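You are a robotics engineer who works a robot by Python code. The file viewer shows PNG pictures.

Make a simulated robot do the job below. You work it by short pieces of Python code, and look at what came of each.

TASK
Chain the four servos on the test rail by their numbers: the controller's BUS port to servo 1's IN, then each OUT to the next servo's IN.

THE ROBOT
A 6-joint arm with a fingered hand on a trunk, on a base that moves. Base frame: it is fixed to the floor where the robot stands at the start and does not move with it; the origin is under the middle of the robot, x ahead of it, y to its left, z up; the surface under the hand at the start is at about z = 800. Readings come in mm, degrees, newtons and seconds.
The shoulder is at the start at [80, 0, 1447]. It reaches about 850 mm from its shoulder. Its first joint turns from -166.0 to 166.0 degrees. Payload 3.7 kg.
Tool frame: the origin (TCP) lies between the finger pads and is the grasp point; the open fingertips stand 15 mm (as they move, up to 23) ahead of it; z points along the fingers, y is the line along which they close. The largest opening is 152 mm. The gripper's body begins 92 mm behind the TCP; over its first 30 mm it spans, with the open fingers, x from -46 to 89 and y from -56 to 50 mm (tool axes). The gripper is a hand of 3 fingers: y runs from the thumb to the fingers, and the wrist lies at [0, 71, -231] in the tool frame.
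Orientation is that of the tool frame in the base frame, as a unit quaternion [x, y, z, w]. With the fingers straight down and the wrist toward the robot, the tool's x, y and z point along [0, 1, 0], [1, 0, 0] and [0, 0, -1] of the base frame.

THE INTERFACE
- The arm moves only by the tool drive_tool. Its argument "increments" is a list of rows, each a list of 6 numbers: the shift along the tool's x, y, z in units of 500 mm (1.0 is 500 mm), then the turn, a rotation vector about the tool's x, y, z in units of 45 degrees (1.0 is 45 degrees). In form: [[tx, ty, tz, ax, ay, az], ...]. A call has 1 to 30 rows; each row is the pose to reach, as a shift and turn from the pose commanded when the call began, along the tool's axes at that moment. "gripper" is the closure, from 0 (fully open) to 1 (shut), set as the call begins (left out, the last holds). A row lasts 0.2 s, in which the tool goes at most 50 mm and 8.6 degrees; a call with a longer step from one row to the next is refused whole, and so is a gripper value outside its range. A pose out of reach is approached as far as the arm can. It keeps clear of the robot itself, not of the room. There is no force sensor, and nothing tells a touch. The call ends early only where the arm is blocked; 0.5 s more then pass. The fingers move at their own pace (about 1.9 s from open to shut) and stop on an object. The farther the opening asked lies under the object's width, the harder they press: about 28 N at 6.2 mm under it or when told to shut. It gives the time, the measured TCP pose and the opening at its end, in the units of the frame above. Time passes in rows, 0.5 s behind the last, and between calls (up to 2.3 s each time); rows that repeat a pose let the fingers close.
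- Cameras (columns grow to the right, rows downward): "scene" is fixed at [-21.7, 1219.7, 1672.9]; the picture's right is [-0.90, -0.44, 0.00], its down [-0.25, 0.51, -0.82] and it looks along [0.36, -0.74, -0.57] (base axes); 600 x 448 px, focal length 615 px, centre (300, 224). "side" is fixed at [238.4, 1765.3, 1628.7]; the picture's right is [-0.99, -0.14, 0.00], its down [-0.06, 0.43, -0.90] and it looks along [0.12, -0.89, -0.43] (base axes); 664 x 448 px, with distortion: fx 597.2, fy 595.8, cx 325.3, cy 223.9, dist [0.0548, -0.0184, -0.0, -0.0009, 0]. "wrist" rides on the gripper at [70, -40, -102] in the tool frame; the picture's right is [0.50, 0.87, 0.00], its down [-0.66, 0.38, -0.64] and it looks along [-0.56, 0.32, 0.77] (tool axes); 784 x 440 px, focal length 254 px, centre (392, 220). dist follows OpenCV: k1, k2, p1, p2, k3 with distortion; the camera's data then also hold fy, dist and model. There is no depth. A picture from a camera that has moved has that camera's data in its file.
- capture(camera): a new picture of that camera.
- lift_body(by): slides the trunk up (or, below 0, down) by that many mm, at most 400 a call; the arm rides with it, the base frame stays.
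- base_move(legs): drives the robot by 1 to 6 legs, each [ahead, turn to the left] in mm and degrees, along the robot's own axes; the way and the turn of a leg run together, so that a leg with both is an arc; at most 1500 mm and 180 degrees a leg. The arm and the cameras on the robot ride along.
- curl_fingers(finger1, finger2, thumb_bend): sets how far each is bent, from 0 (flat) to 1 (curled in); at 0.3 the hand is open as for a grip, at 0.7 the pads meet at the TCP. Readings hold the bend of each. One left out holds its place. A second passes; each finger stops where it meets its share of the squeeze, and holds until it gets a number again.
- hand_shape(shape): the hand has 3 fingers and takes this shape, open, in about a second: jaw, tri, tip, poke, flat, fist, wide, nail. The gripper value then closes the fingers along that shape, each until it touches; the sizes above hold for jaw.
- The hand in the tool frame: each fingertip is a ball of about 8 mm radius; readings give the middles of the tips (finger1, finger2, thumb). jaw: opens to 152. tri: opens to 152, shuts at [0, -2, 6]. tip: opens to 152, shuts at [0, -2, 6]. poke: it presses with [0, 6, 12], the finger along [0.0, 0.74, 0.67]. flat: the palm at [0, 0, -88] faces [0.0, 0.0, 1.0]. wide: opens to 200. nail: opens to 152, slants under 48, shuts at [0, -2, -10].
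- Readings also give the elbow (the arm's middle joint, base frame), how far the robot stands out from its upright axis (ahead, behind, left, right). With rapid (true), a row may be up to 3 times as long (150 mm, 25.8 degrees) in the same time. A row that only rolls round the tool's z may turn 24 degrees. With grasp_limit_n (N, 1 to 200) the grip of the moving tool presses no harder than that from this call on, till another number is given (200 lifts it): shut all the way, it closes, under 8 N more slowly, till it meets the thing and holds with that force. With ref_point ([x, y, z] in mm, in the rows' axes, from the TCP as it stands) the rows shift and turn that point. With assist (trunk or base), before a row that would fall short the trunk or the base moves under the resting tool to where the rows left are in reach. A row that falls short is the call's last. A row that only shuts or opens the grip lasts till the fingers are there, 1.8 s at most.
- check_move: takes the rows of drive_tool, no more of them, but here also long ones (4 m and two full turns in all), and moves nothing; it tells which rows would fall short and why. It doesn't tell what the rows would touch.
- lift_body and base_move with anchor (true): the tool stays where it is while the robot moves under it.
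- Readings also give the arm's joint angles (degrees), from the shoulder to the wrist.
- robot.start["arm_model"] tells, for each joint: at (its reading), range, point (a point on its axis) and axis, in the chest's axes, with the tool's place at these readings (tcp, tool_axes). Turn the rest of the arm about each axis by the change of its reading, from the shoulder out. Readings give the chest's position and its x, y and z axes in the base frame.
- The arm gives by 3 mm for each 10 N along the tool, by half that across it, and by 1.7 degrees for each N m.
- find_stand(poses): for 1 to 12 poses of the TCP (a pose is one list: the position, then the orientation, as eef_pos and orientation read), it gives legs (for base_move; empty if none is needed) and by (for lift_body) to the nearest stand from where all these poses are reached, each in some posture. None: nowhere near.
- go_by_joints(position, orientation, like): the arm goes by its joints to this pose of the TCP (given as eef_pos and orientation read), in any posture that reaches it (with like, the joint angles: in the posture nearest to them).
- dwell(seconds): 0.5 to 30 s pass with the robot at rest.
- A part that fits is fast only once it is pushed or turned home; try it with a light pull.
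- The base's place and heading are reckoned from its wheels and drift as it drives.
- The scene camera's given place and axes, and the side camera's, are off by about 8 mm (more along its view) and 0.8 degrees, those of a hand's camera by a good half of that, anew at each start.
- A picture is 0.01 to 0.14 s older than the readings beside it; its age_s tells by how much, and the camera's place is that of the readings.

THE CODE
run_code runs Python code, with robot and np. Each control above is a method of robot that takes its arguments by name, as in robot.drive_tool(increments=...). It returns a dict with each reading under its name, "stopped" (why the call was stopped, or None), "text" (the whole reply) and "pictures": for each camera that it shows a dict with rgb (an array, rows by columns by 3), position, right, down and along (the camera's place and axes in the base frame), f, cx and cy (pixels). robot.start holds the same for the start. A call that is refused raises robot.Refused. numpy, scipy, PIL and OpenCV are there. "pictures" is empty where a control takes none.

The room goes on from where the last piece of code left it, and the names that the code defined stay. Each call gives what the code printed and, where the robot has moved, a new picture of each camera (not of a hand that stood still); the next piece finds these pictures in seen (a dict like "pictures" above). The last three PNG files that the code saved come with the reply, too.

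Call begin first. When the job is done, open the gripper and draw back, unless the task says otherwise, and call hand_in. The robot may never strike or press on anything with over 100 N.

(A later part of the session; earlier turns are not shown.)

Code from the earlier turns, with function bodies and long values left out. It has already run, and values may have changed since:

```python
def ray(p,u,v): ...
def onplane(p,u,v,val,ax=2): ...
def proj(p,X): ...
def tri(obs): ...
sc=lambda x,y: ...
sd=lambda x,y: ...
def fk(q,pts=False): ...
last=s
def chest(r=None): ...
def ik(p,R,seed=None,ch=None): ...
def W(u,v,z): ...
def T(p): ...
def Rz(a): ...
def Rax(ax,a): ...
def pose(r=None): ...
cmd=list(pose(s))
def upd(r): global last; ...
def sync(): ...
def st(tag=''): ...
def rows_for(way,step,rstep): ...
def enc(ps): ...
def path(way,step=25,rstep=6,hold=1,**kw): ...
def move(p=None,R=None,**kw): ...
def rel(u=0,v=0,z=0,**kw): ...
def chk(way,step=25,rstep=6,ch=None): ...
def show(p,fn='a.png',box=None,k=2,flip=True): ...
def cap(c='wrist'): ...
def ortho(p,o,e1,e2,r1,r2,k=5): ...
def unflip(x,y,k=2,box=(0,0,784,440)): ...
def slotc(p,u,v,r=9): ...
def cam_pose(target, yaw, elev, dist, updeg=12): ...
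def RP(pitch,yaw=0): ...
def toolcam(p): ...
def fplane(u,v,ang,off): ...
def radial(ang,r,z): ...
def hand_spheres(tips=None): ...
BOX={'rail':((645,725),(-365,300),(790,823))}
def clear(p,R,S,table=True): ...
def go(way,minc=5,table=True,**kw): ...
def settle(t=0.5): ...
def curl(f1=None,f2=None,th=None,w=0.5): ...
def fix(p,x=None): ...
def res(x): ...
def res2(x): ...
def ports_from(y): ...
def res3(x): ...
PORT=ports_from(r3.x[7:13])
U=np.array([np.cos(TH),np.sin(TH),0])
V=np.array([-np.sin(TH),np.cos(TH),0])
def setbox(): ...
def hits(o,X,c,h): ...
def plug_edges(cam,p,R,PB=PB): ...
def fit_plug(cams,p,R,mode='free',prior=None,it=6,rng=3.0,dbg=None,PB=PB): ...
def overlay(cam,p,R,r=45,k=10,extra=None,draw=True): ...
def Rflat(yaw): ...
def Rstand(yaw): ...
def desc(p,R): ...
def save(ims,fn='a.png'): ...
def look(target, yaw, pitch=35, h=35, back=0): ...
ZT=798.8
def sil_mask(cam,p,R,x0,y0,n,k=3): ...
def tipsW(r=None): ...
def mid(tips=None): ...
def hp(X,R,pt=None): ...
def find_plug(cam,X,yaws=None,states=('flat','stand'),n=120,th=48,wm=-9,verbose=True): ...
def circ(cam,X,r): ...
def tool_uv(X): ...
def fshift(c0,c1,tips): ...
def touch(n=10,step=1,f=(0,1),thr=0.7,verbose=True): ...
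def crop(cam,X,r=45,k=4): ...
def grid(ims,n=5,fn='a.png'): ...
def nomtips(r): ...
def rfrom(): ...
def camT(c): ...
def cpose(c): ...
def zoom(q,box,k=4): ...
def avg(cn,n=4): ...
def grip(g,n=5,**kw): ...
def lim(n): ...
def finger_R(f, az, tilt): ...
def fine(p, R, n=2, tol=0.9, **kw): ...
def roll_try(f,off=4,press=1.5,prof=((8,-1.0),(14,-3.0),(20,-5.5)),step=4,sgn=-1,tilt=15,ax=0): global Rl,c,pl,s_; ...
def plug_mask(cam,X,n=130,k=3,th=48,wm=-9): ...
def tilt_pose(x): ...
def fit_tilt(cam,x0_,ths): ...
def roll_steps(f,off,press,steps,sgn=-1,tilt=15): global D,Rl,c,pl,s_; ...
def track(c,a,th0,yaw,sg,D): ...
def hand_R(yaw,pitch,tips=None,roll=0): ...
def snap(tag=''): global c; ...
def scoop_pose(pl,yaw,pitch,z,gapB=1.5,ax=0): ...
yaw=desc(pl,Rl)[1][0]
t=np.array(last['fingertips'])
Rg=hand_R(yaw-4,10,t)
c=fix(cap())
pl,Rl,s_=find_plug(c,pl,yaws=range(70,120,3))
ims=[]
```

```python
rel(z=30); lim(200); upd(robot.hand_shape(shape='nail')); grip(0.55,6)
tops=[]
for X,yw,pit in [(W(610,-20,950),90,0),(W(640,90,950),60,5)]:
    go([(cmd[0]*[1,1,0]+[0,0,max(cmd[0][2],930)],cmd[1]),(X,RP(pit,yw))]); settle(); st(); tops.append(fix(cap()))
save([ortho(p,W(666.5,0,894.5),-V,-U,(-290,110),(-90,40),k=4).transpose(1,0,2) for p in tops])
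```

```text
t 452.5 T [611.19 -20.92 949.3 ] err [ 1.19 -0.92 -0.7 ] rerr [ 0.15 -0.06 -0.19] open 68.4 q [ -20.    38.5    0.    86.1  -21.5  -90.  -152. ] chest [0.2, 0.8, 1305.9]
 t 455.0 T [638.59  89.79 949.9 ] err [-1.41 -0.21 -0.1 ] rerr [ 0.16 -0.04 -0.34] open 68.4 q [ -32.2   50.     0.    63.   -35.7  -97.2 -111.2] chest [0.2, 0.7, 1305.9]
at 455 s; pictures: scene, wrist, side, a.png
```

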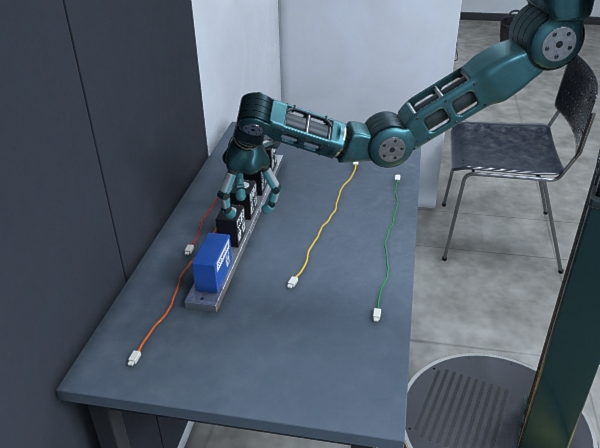

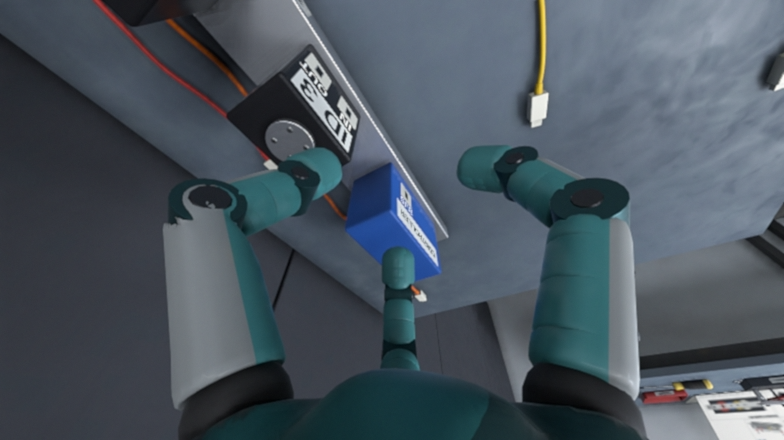

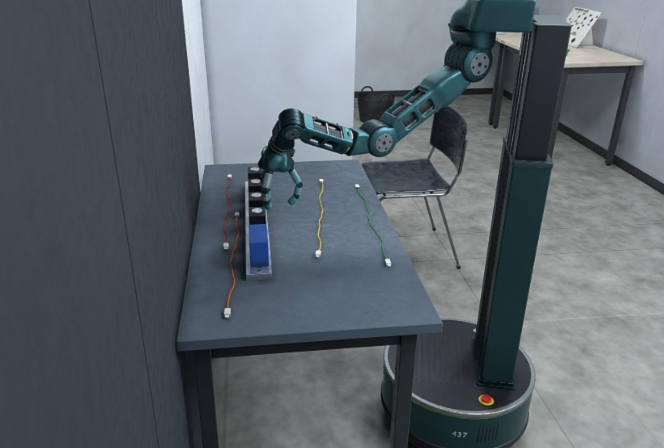

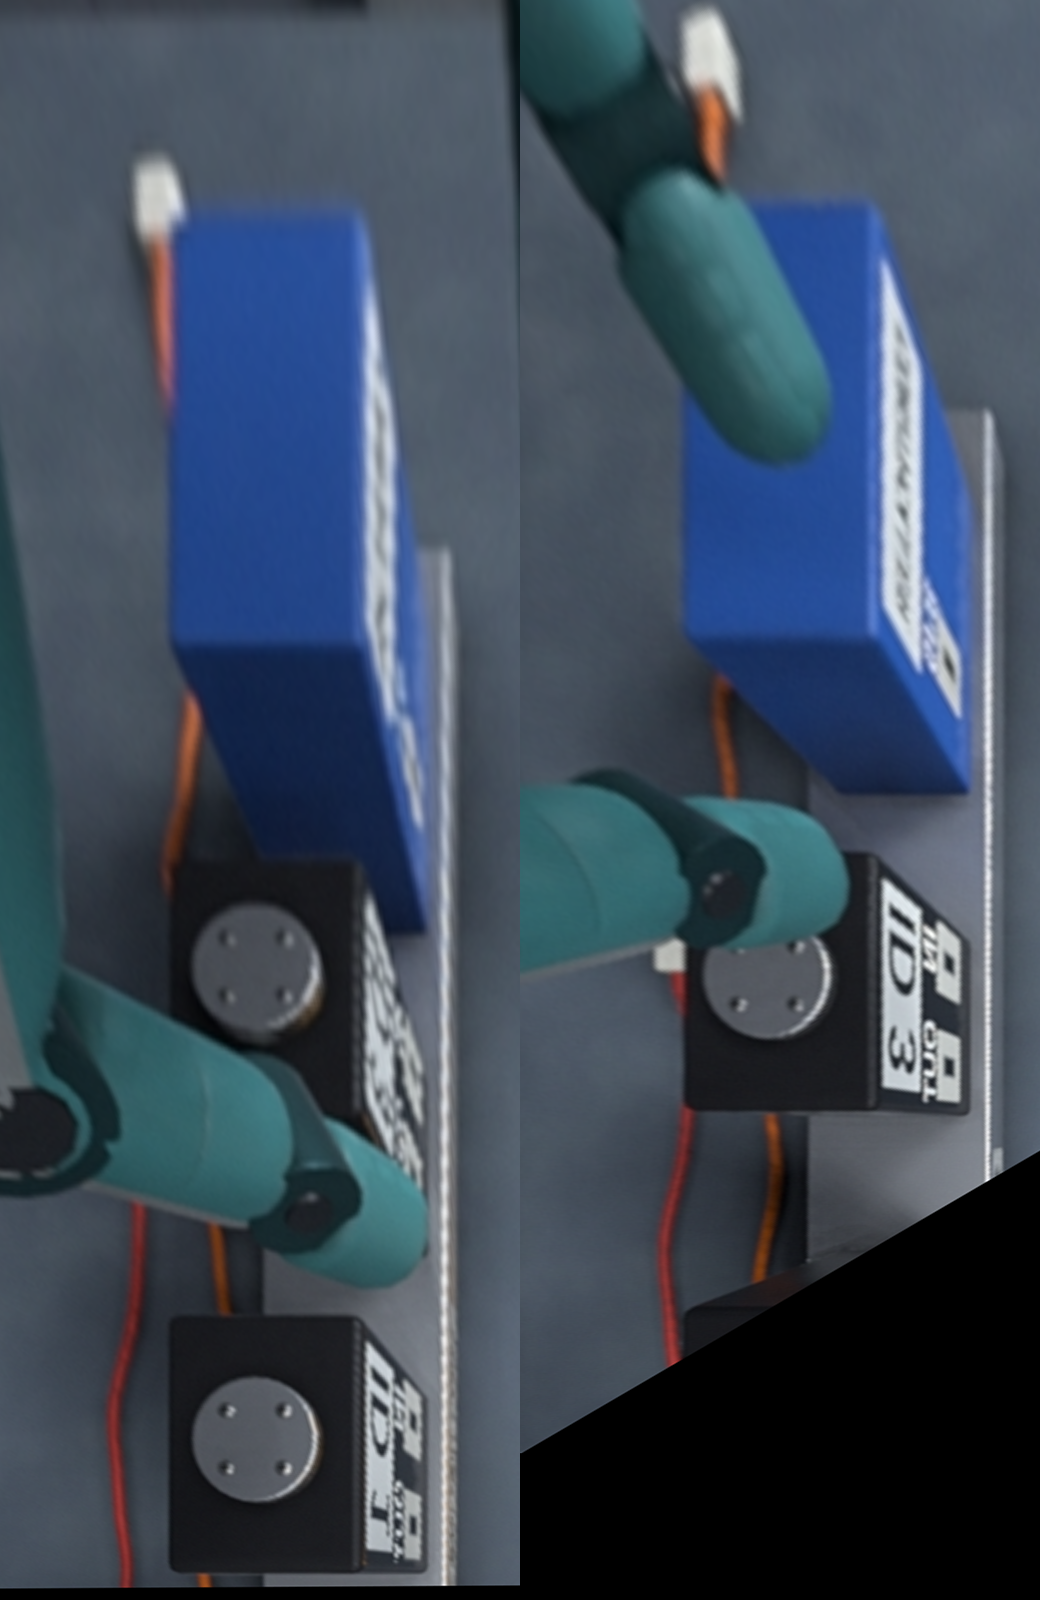

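```python
def setbox():
    u0=T(PORT['3in'])[0]; v=lambda n:T(PORT[n])[1]
    BOX.clear(); BOX['rail']=((u0-10,u0+58),(v('2out')-70,v('bus')+135),(790,822))
    for k in '3142':
        BOX['s'+k]=((u0,u0+48),(v(k+'out')-15.5,v(k+'in')+15),(800,894.5)); BOX['h'+k]=((u0+12,u0+40),(v(k+'in')-30,v(k+'in')),(800,899))
    BOX['ctl']=((u0,u0+48),(v('bus')-30.5,v('bus')+78),(800,896)); BOX['wall']=((u0+200,2000),(-2000,2000),(0,3000))
setbox()
HPT=np.array([8.7,-5.0,-4.0])
def nail_pick(X,yaw,span=30,zs=ZT,hi=45,yoff=0,lift=16):
    global pl,Rl,s_,c
    if last['shape']!='nail': upd(robot.hand_shape(shape='nail'))
    grip(0.8,7 if abs(last['opening']-30)>5 else 0,grasp_limit_n=200)
    def P(pl,yaw,z): return np.array([pl[0],pl[1],z])+Rz(yaw)@U*9,RP(0,yaw+yoff)
    p,R=P(X,yaw,zs+hi-10); go([(np.r_[p[:2],max(p[2],cmd[0][2])],R),(p,R)],table=False); settle()
    c=fix(cap()); pl,Rl,s_=find_plug(c,X,yaws=np.arange(-span,span+1,3)+yaw); yaw=desc(pl,Rl)[1][0]
    fine(*P(pl,yaw,zs+14),table=False,n=0,minc=2)
    c=fix(cap()); pl,Rl,s_=find_plug(c,pl,yaws=np.arange(-9,10,3)+yaw); yaw=desc(pl,Rl)[1][0]
    p,R=P(pl,yaw,zs+0.7); e=cmd[0]-cpose(c)[0]; e[2]=np.clip(e[2],-1,1)*0.5
    go([(p+e,R)],table=False,minc=2,step=5); settle(); print('down',T(pose()[0]-p))
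    i1=crop(camT(cap()),HPT,r=60)
    grip(1.0,6,grasp_limit_n=5); print(last['opening'])
    rel(z=lift,step=8,hold=2); c=fix(cap()); print(last['opening'],last['fingertips'])
    return [i1,crop(camT(c),HPT,r=60)]
go([(W(540,130,940),RP(0,85))])
grid(nail_pick(W(524,156,804),83),2)
def wp(u,v,z,pitch,yaw): 
    R=RP(pitch,yaw); return W(u,v,z)-R@HPT,R
way=[wp(540,120,840,10,70),wp(560,-10,840,20,30),wp(615,-12,850,30,20),wp(640,-12,935,40,20),wp(720,-12,940,40,20),wp(720,-12,1005,40,30),wp(705,60,955,20,70),wp(687,122,915,0,90),wp(687,122,902,0,90)]
for i in range(len(way)): chk(way[:i+1])
```

```text
flat [('flat', 0.91), ('stand', 0.71)] [526.56 156.58 803.8 ] [77.7  0.   0. ] 43 0.2
flat [('flat', 0.9), ('stand', 0.7)] [525.55 156.31 803.8 ] [77.31  0.    0.  ] 31 0.2
down [-1.93  0.18  0.1 ]
15.8
15.0 [[14.5, 8.0, -10.2], [-11.7, 7.2, -9.3], [-0.2, -16.7, -9.5]]
chk worst 0.0 margin 24.7 end [ -37.81   26.11    0.     83.8   -30.67  -90.25 -110.21]
chk worst 0.0 margin 17.8 end [-21.81  23.38   0.    87.79 -31.98 -97.17 -85.67]
chk worst 0.0 margin 17.8 end [-20.78  27.67   0.    80.63 -30.77 -91.6  -71.08]
chk worst 0.0 margin 17.8 end [-19.25  29.58   0.    92.98 -27.85 -95.51 -73.53]
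chk worst 0.0 margin 17.8 end [-18.68  43.66   0.    66.98 -27.59 -84.72 -68.45]
chk worst 0.0 margin 17.8 end [-16.24  47.34   0.    74.26 -21.39 -90.04 -83.16]
chk worst 0.0 margin 17.8 end [ -22.58   55.65    0.     50.94  -17.2   -77.23 -117.41]
chk worst 0.0 margin 17.8 end [ -34.47   62.14    0.     27.69  -32.35  -64.86 -123.64]
chk worst 0.0 margin 17.7 end [ -34.47   64.4     0.     19.75  -33.97  -60.11 -120.14]
at 467 s; pictures: scene, wrist, side, a.png
```

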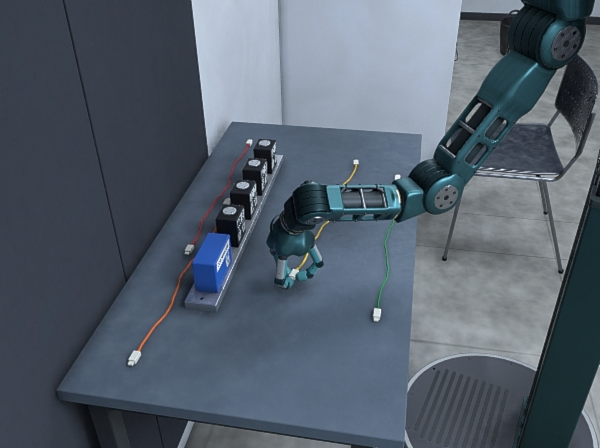

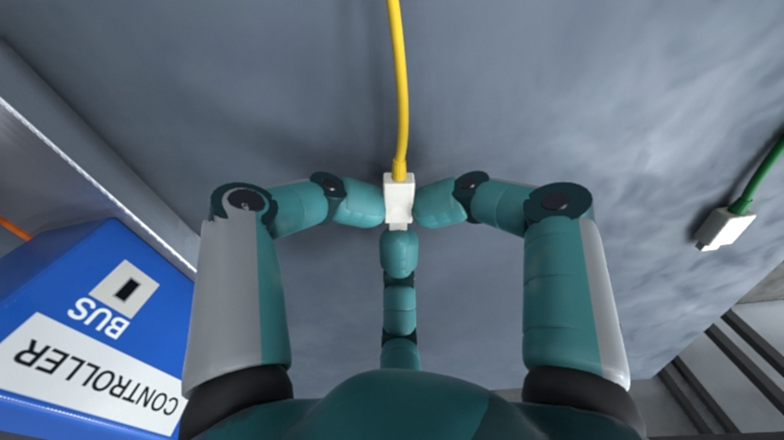

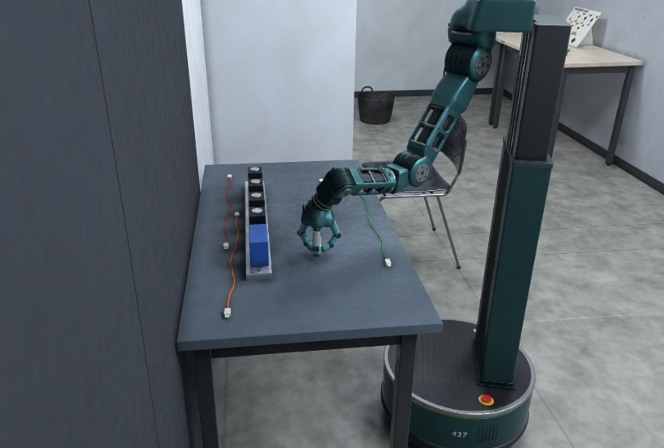

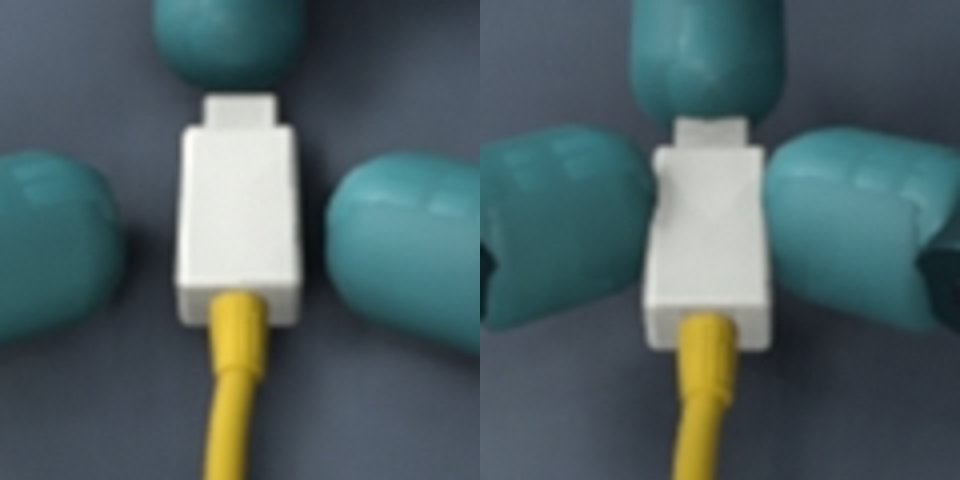

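```python
def fixed(box1=(170,110,400,320),box2=(200,130,400,300),fn='a.png'):
    a=zoom(cap('scene'),box1,4); b=zoom(cap('side'),box2,4); h=max(a.shape[0],b.shape[0])
    pad=lambda x:np.vstack([x,np.zeros((h-x.shape[0],x.shape[1],3),np.uint8)])
    save([pad(a),pad(b)],fn)
go(way[:6],step=15,rstep=5); settle(); st(); fixed((170,60,400,280),(200,90,400,290))
```

```text
t 476.4 T [ 727.24   -7.14 1005.8 ] err [-1.66 -0.25 -2.59] rerr [-0.07 -0.17 -0.08] open 14.8 q [-16.4  46.9   0.   74.8 -21.6 -90.  -83. ] chest [0.2, 0.8, 1305.9]
at 476 s; pictures: scene, wrist, side, a.png
```

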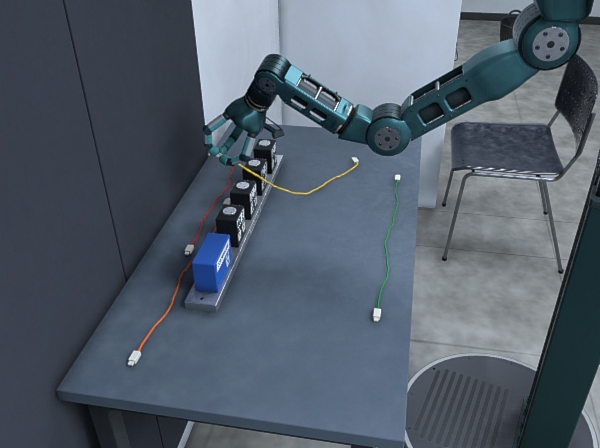

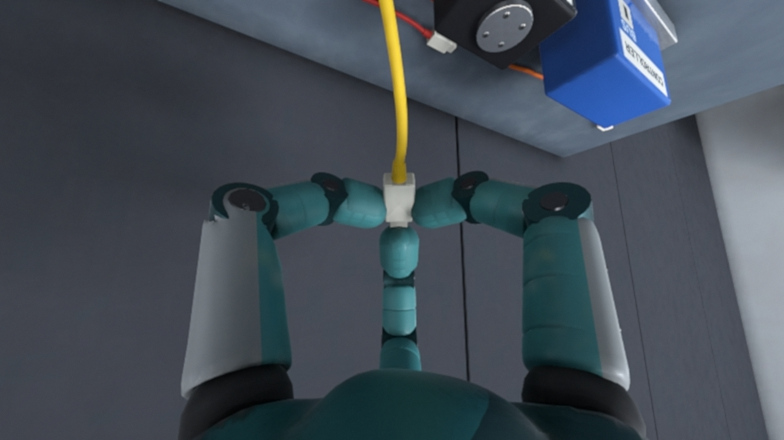

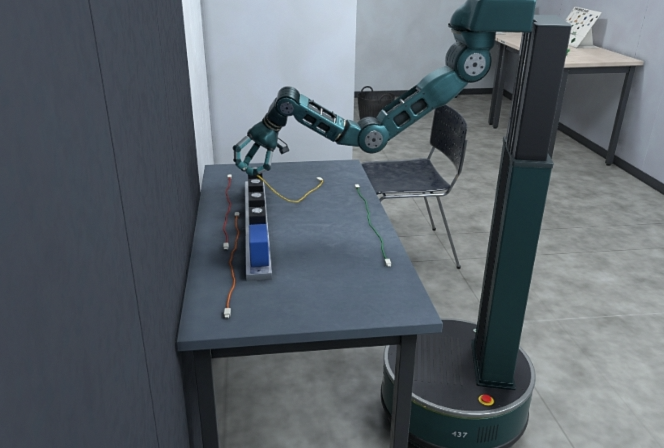

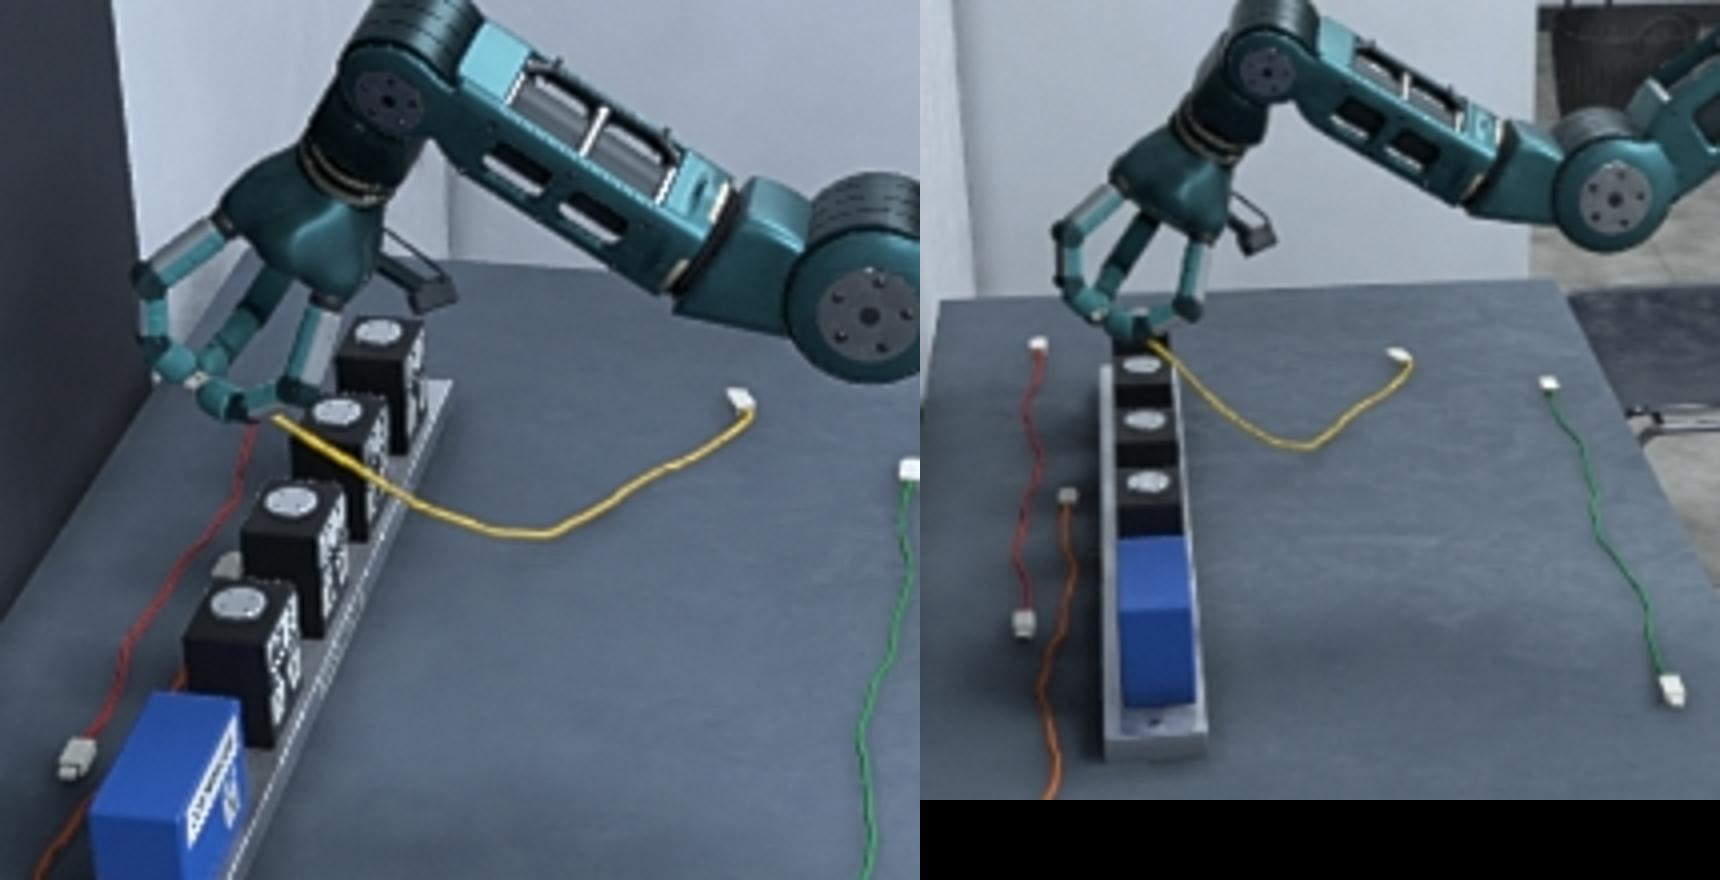

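```python
upd(robot.lift_body(by=-60,anchor=True)); sync()
go([wp(785,-5,930,40,20),wp(785,10,918,35,30)],step=15,rstep=5); settle(); st(); fixed((170,60,400,280),(200,90,400,290),'a.png')
go([wp(745,70,925,25,60),wp(710,110,915,10,80),wp(690,122,910,0,90)],step=12,rstep=5); settle(); st(); fixed((170,60,400,280),(200,90,400,290),'b.png')
```

```text
Traceback (most recent call last):
  File "code65", line 3, in <module>
    go([wp(785,-5,930,40,20),wp(785,10,918,35,30)],step=15,rstep=5); settle(); st(); fixed((170,60,400,280),(200,90,400,290),'a.png')
    ~~^^^^^^^^^^^^^^^^^^^^^^^^^^^^^^^^^^^^^^^^^^^^^^^^^^^^^^^^^^^^^
  File "code16", line 36, in go
    if worst>1: raise RuntimeError(f'unreachable {worst} {q}')
                ^^^^^^^^^^^^^^^^^^^^^^^^^^^^^^^^^^^^^^^^^^^^^^
RuntimeError: unreachable 2.4451219738933707 [-19.18  72.58   0.    13.51 -28.35 -62.23 -67.49]
at 478 s; pictures: scene, wrist, side
```

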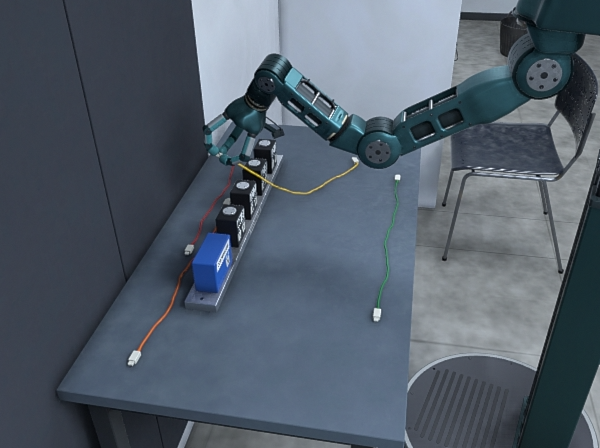

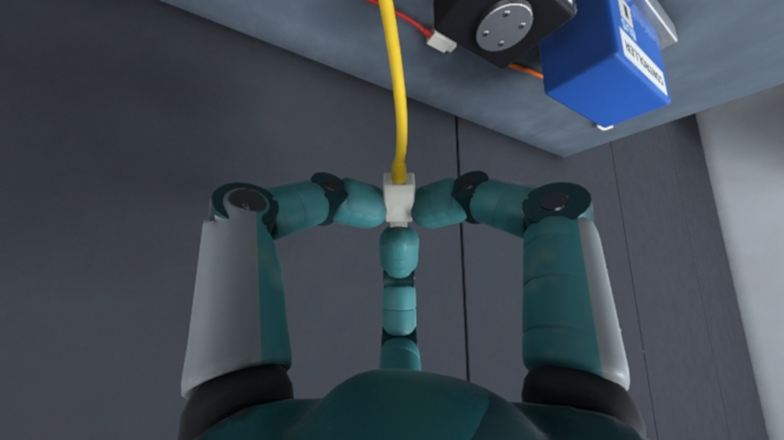

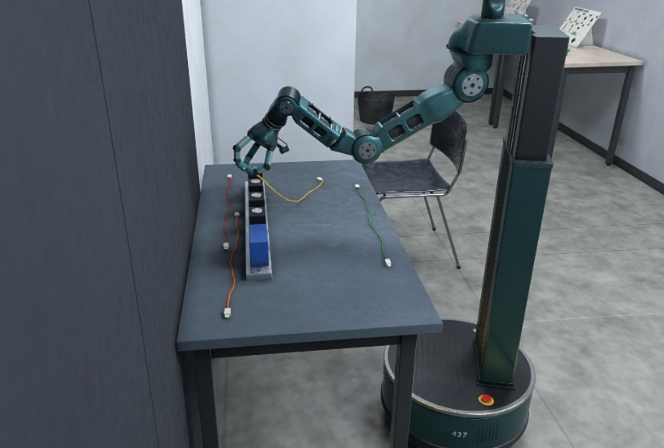

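```python
go([wp(780,-5,935,42,20),wp(772,10,922,38,30)],step=15,rstep=5); settle(); st(); fixed((170,60,400,280),(200,90,400,290),'a.png')
go([wp(735,70,925,25,60),wp(705,110,915,10,80),wp(690,122,910,0,90)],step=12,rstep=5); settle(); st(); fixed((170,60,400,280),(200,90,400,290),'b.png')
```

```text
t 481.2 T [781.44  13.79 927.3 ] err [ 0.45 -1.38  2.27] rerr [ 0.11  0.15 -0.06] open 14.8 q [-18.8  60.1   0.   42.  -24.4 -74.8 -74.3] chest [0.0, 0.1, 1250.3]
 t 485.6 T [691.11 132.26 908.2 ] err [1.09 0.23 2.2 ] rerr [0.21 0.09 0.06] open 14.2 q [ -34.3   63.5    0.    36.4  -30.1  -73.5 -129.3] chest [0.0, 0.2, 1250.3]
at 486 s; pictures: scene, wrist, side, a.png, b.png
```

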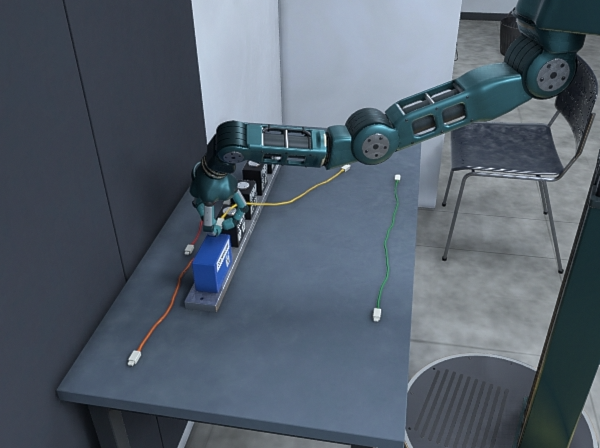

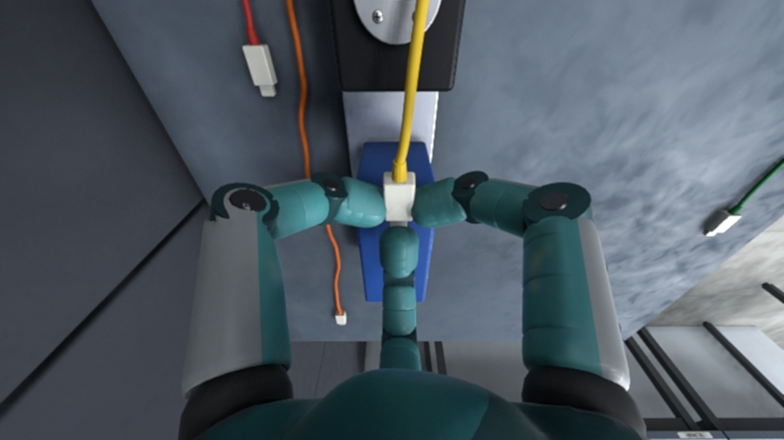

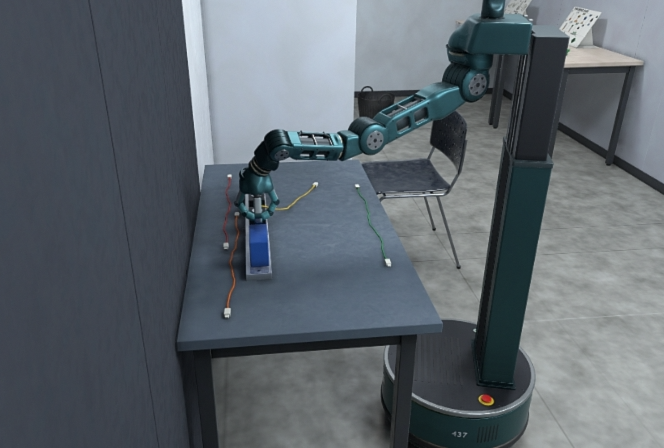

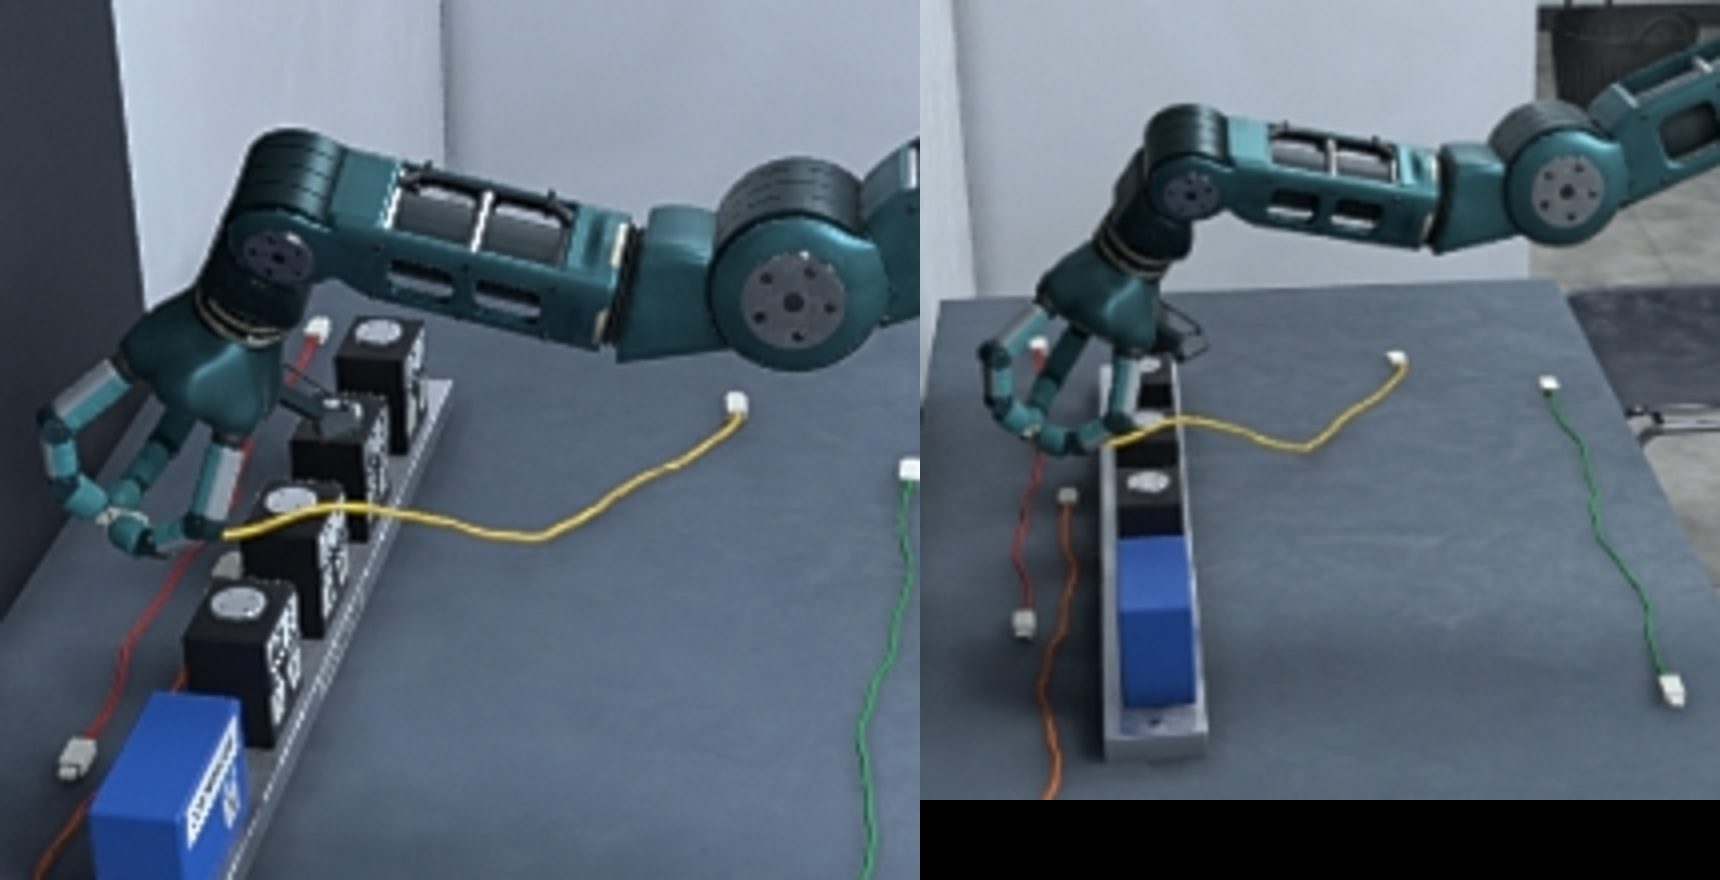

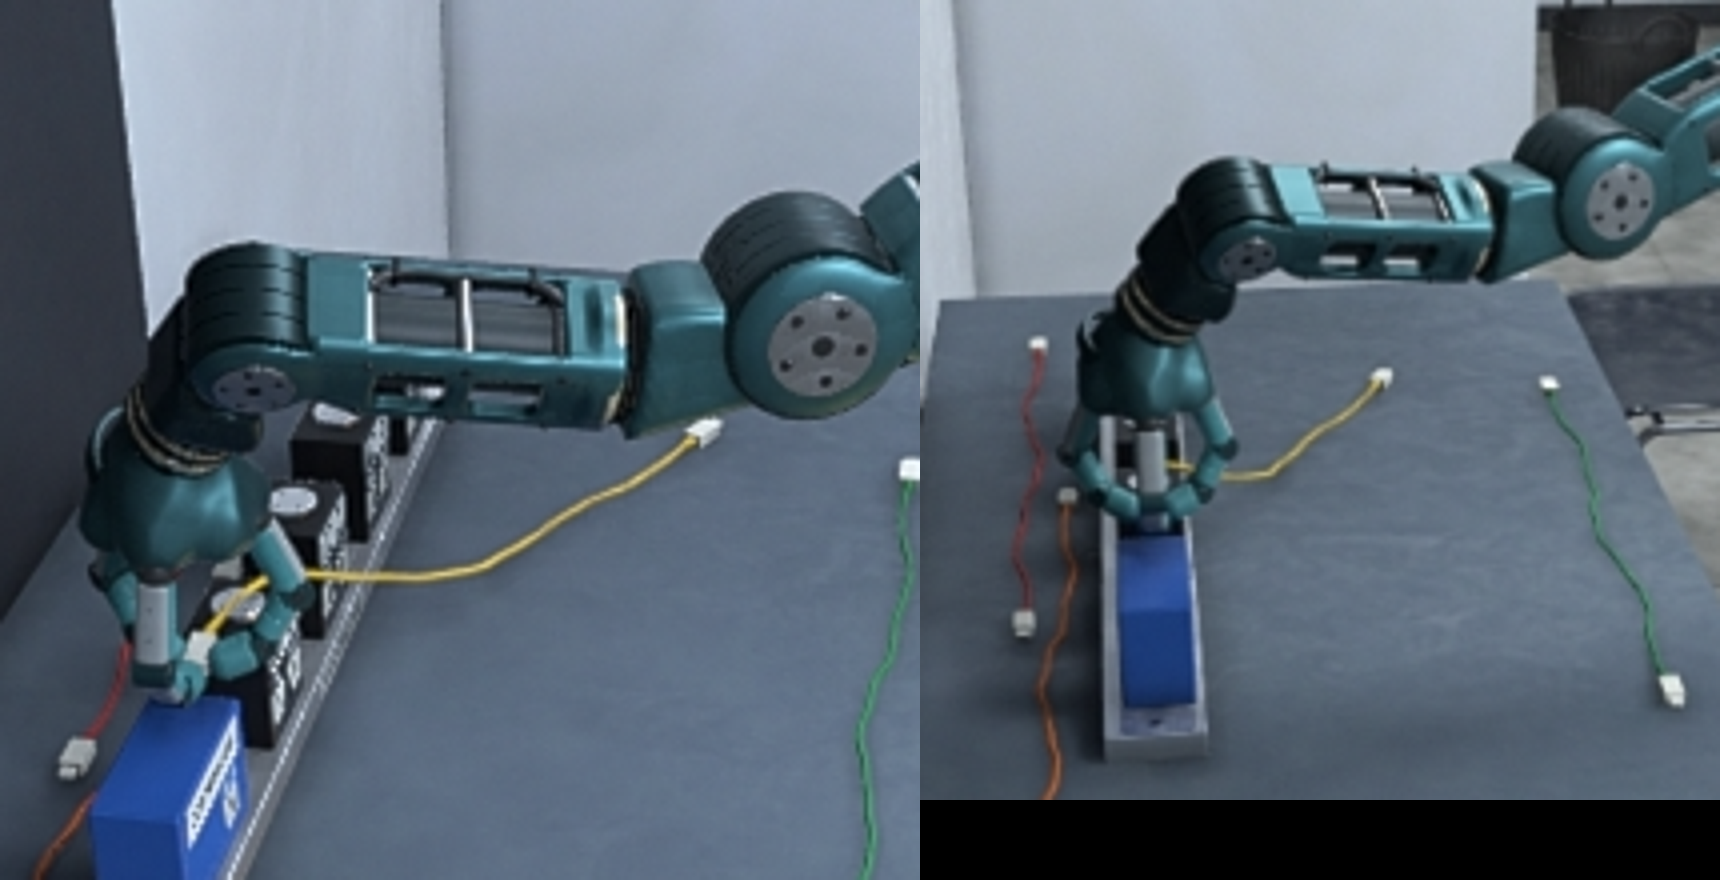

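```python
go([wp(688,150,910,0,90),wp(686,123,906,0,90)],step=8,table=False,minc=1); settle()
c=fix(cap()); a,B,info=fit_plug(camT(c),HPT,np.stack([[-.866,.5,0],[.5,.866,0],[0,0,-1]],1),prior=(2,2,1.5,5,5,5)); print(a,info['n'],info['rms'])
p_,R_=cpose(c); aw=p_+R_@a; print(desc(aw,R_@B))
move(cmd[0]+W(685,123.5,901.3)-aw,step=3,hold=2); st()
ims=[crop(camT(cap()),HPT,r=90,k=3)]
grip(0.82,6); ims.append(crop(camT(cap()),HPT,r=90,k=3))
rel(z=25,step=6); c=fix(cap()); ims.append(crop(c,W(685,120,901),r=90,k=3)); grid(ims,3)
```

```text
[15.99 -7.63 -4.35] 16 0.17
(array([684.67, 116.01, 905.4 ]), array([ 91.51, -27.76,   0.41]))
 t 489.9 T [686.83 141.86 899.  ] err [0.47 1.34 1.1 ] rerr [0.21 0.09 0.06] open 14.0 q [ -35.3   62.8    0.    36.   -30.7  -73.1 -127.9] chest [0.0, 0.3, 1250.3]
at 494 s; pictures: scene, wrist, side, a.png
```

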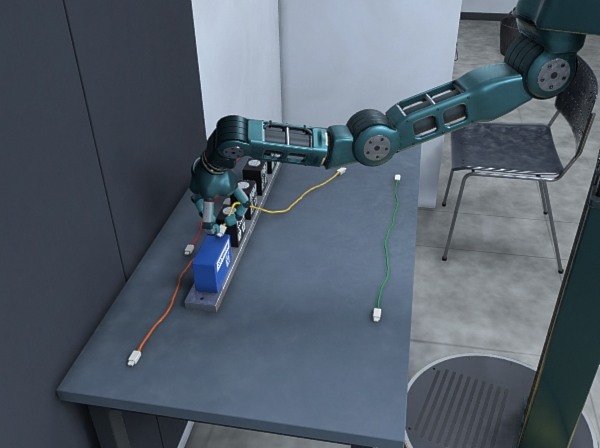

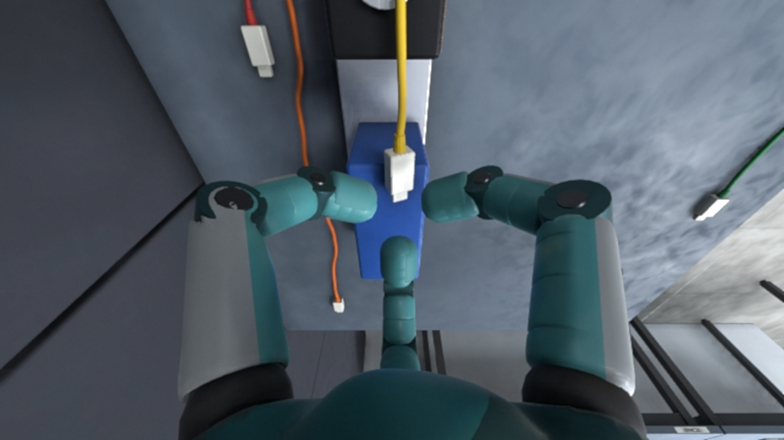

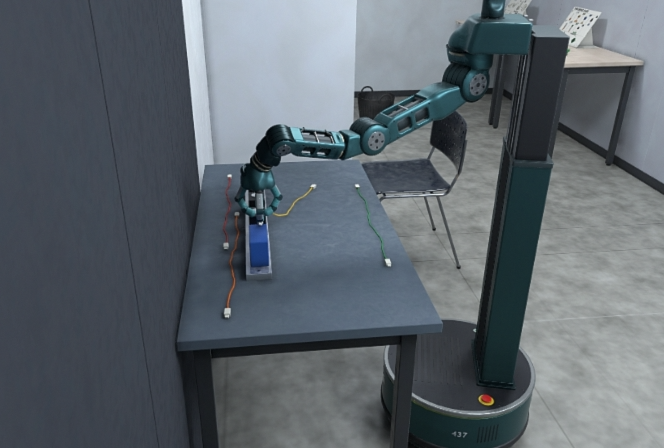

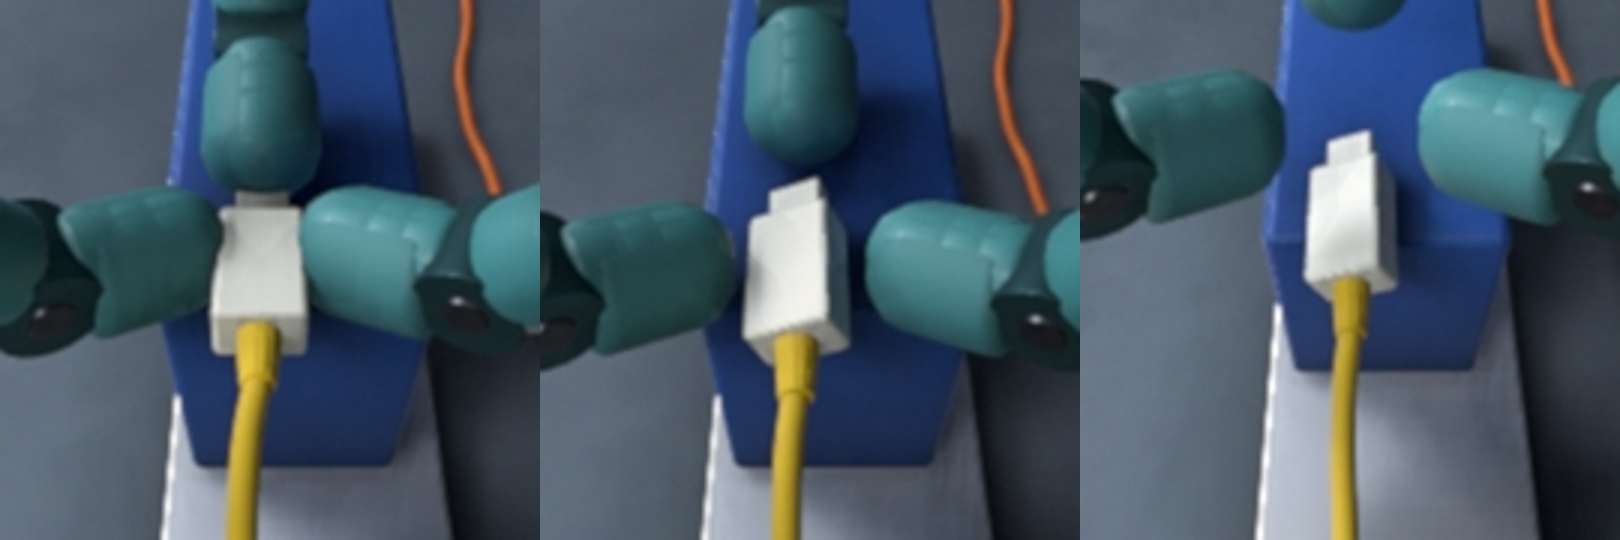

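```python
import inspect
names=['sync','st','pose','upd','settle','move','rel','path','go','chk','ik','fk','fine','clear','hand_spheres','setbox','grip','lim','curl','RP','hand_R','hp','mid','nomtips','tipsW','finger_R','Rz','Rax','wp','nail_pick','cap','fix','camT','cpose','proj','ray','onplane','tri','slotc','ports_from','ortho','find_plug','fit_plug','fit_tilt','track','Rflat','Rstand','desc','overlay','crop','grid','save','show','zoom','fixed','avg']
print(st())
```

```text
sync ()
st (tag='')
pose (r=None)
upd (r)
settle (t=0.5)
move (p=None, R=None, **kw)
rel (u=0, v=0, z=0, **kw)
path (way, step=25, rstep=6, hold=1, **kw)
chk (way, step=25, rstep=6, ch=None)
ik (p, R, seed=None, ch=None)
fk (q, pts=False)
fine (p, R, n=2, tol=0.9, **kw)
clear (p, R, S, table=True)
hand_spheres (tips=None)
setbox ()
grip (g, n=5, **kw)
lim (n)
curl (f1=None, f2=None, th=None, w=0.5)
RP (pitch, yaw=0)
hand_R (yaw, pitch, tips=None, roll=0)
hp (X, R, pt=None)
mid (tips=None)
nomtips (r)
tipsW (r=None)
finger_R (f, az, tilt)
Rz (a)
Rax (ax, a)
wp (u, v, z, pitch, yaw)
nail_pick (X, yaw, span=30, zs=798.8, hi=45, yoff=0, lift=16)
cap (c='wrist')
fix (p, x=None)
camT (c)
cpose (c)
proj (p, X)
ray (p, u, v)
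onplane (p, u, v, val, ax=2)
tri (obs)
slotc (p, u, v, r=9)
ports_from (y)
ortho (p, o, e1, e2, r1, r2, k=5)
find_plug (cam, X, yaws=None, states=('flat', 'stand'), n=120, th=48, wm=-9, verbose=True)
fit_plug (cams, p, R, mode='free', prior=None, it=6, rng=3.0, dbg=None, PB=[(array([0., 0., 0.]), array([12.,  7.,  5.]), 0.8), (array([15.,  0.,  0.]), array([5.  , 4.9 , 2.45]), 0.5)])
fit_tilt (cam, x0_, ths)
track (c, a, th0, yaw, sg, D)
Rflat (yaw)
Rstand (yaw)
desc (p, R)
overlay (cam, p, R, r=45, k=10, extra=None, draw=True)
crop (cam, X, r=45, k=4)
grid (ims, n=5, fn='a.png')
save (ims, fn='a.png')
show (p, fn='a.png', box=None, k=2, flip=True)
zoom (q, box, k=4)
fixed (box1=(170, 110, 400, 320), box2=(200, 130, 400, 300), fn='a.png')
avg (cn, n=4)
 t 493.6 T [686.1  141.86 923.7 ] err [-0.25  1.33  0.8 ] rerr [0.17 0.19 0.06] open 26.5 q [ -35.4   63.5    0.    39.8  -30.1  -77.  -130.2] chest [-0.1, 0.3, 1250.3]
None
at 494 s; pictures: none, as the robot has not moved
```

```python
c=fix(cap()); show(c,'a.png',k=2)
fixed(fn='b.png')
Xb=W(685,130,903)
save([crop(c,Xb,r=70,k=7)],'c.png')
print(T(c['position']), last['fingertips'])
```

```text
[ 689.62   57.81 1029.39] [[19.6, 10.8, -9.1], [-19.1, 11.1, -10.5], [0.2, -22.6, -8.9]]
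at 494 s; pictures: a.png, b.png, c.png
```

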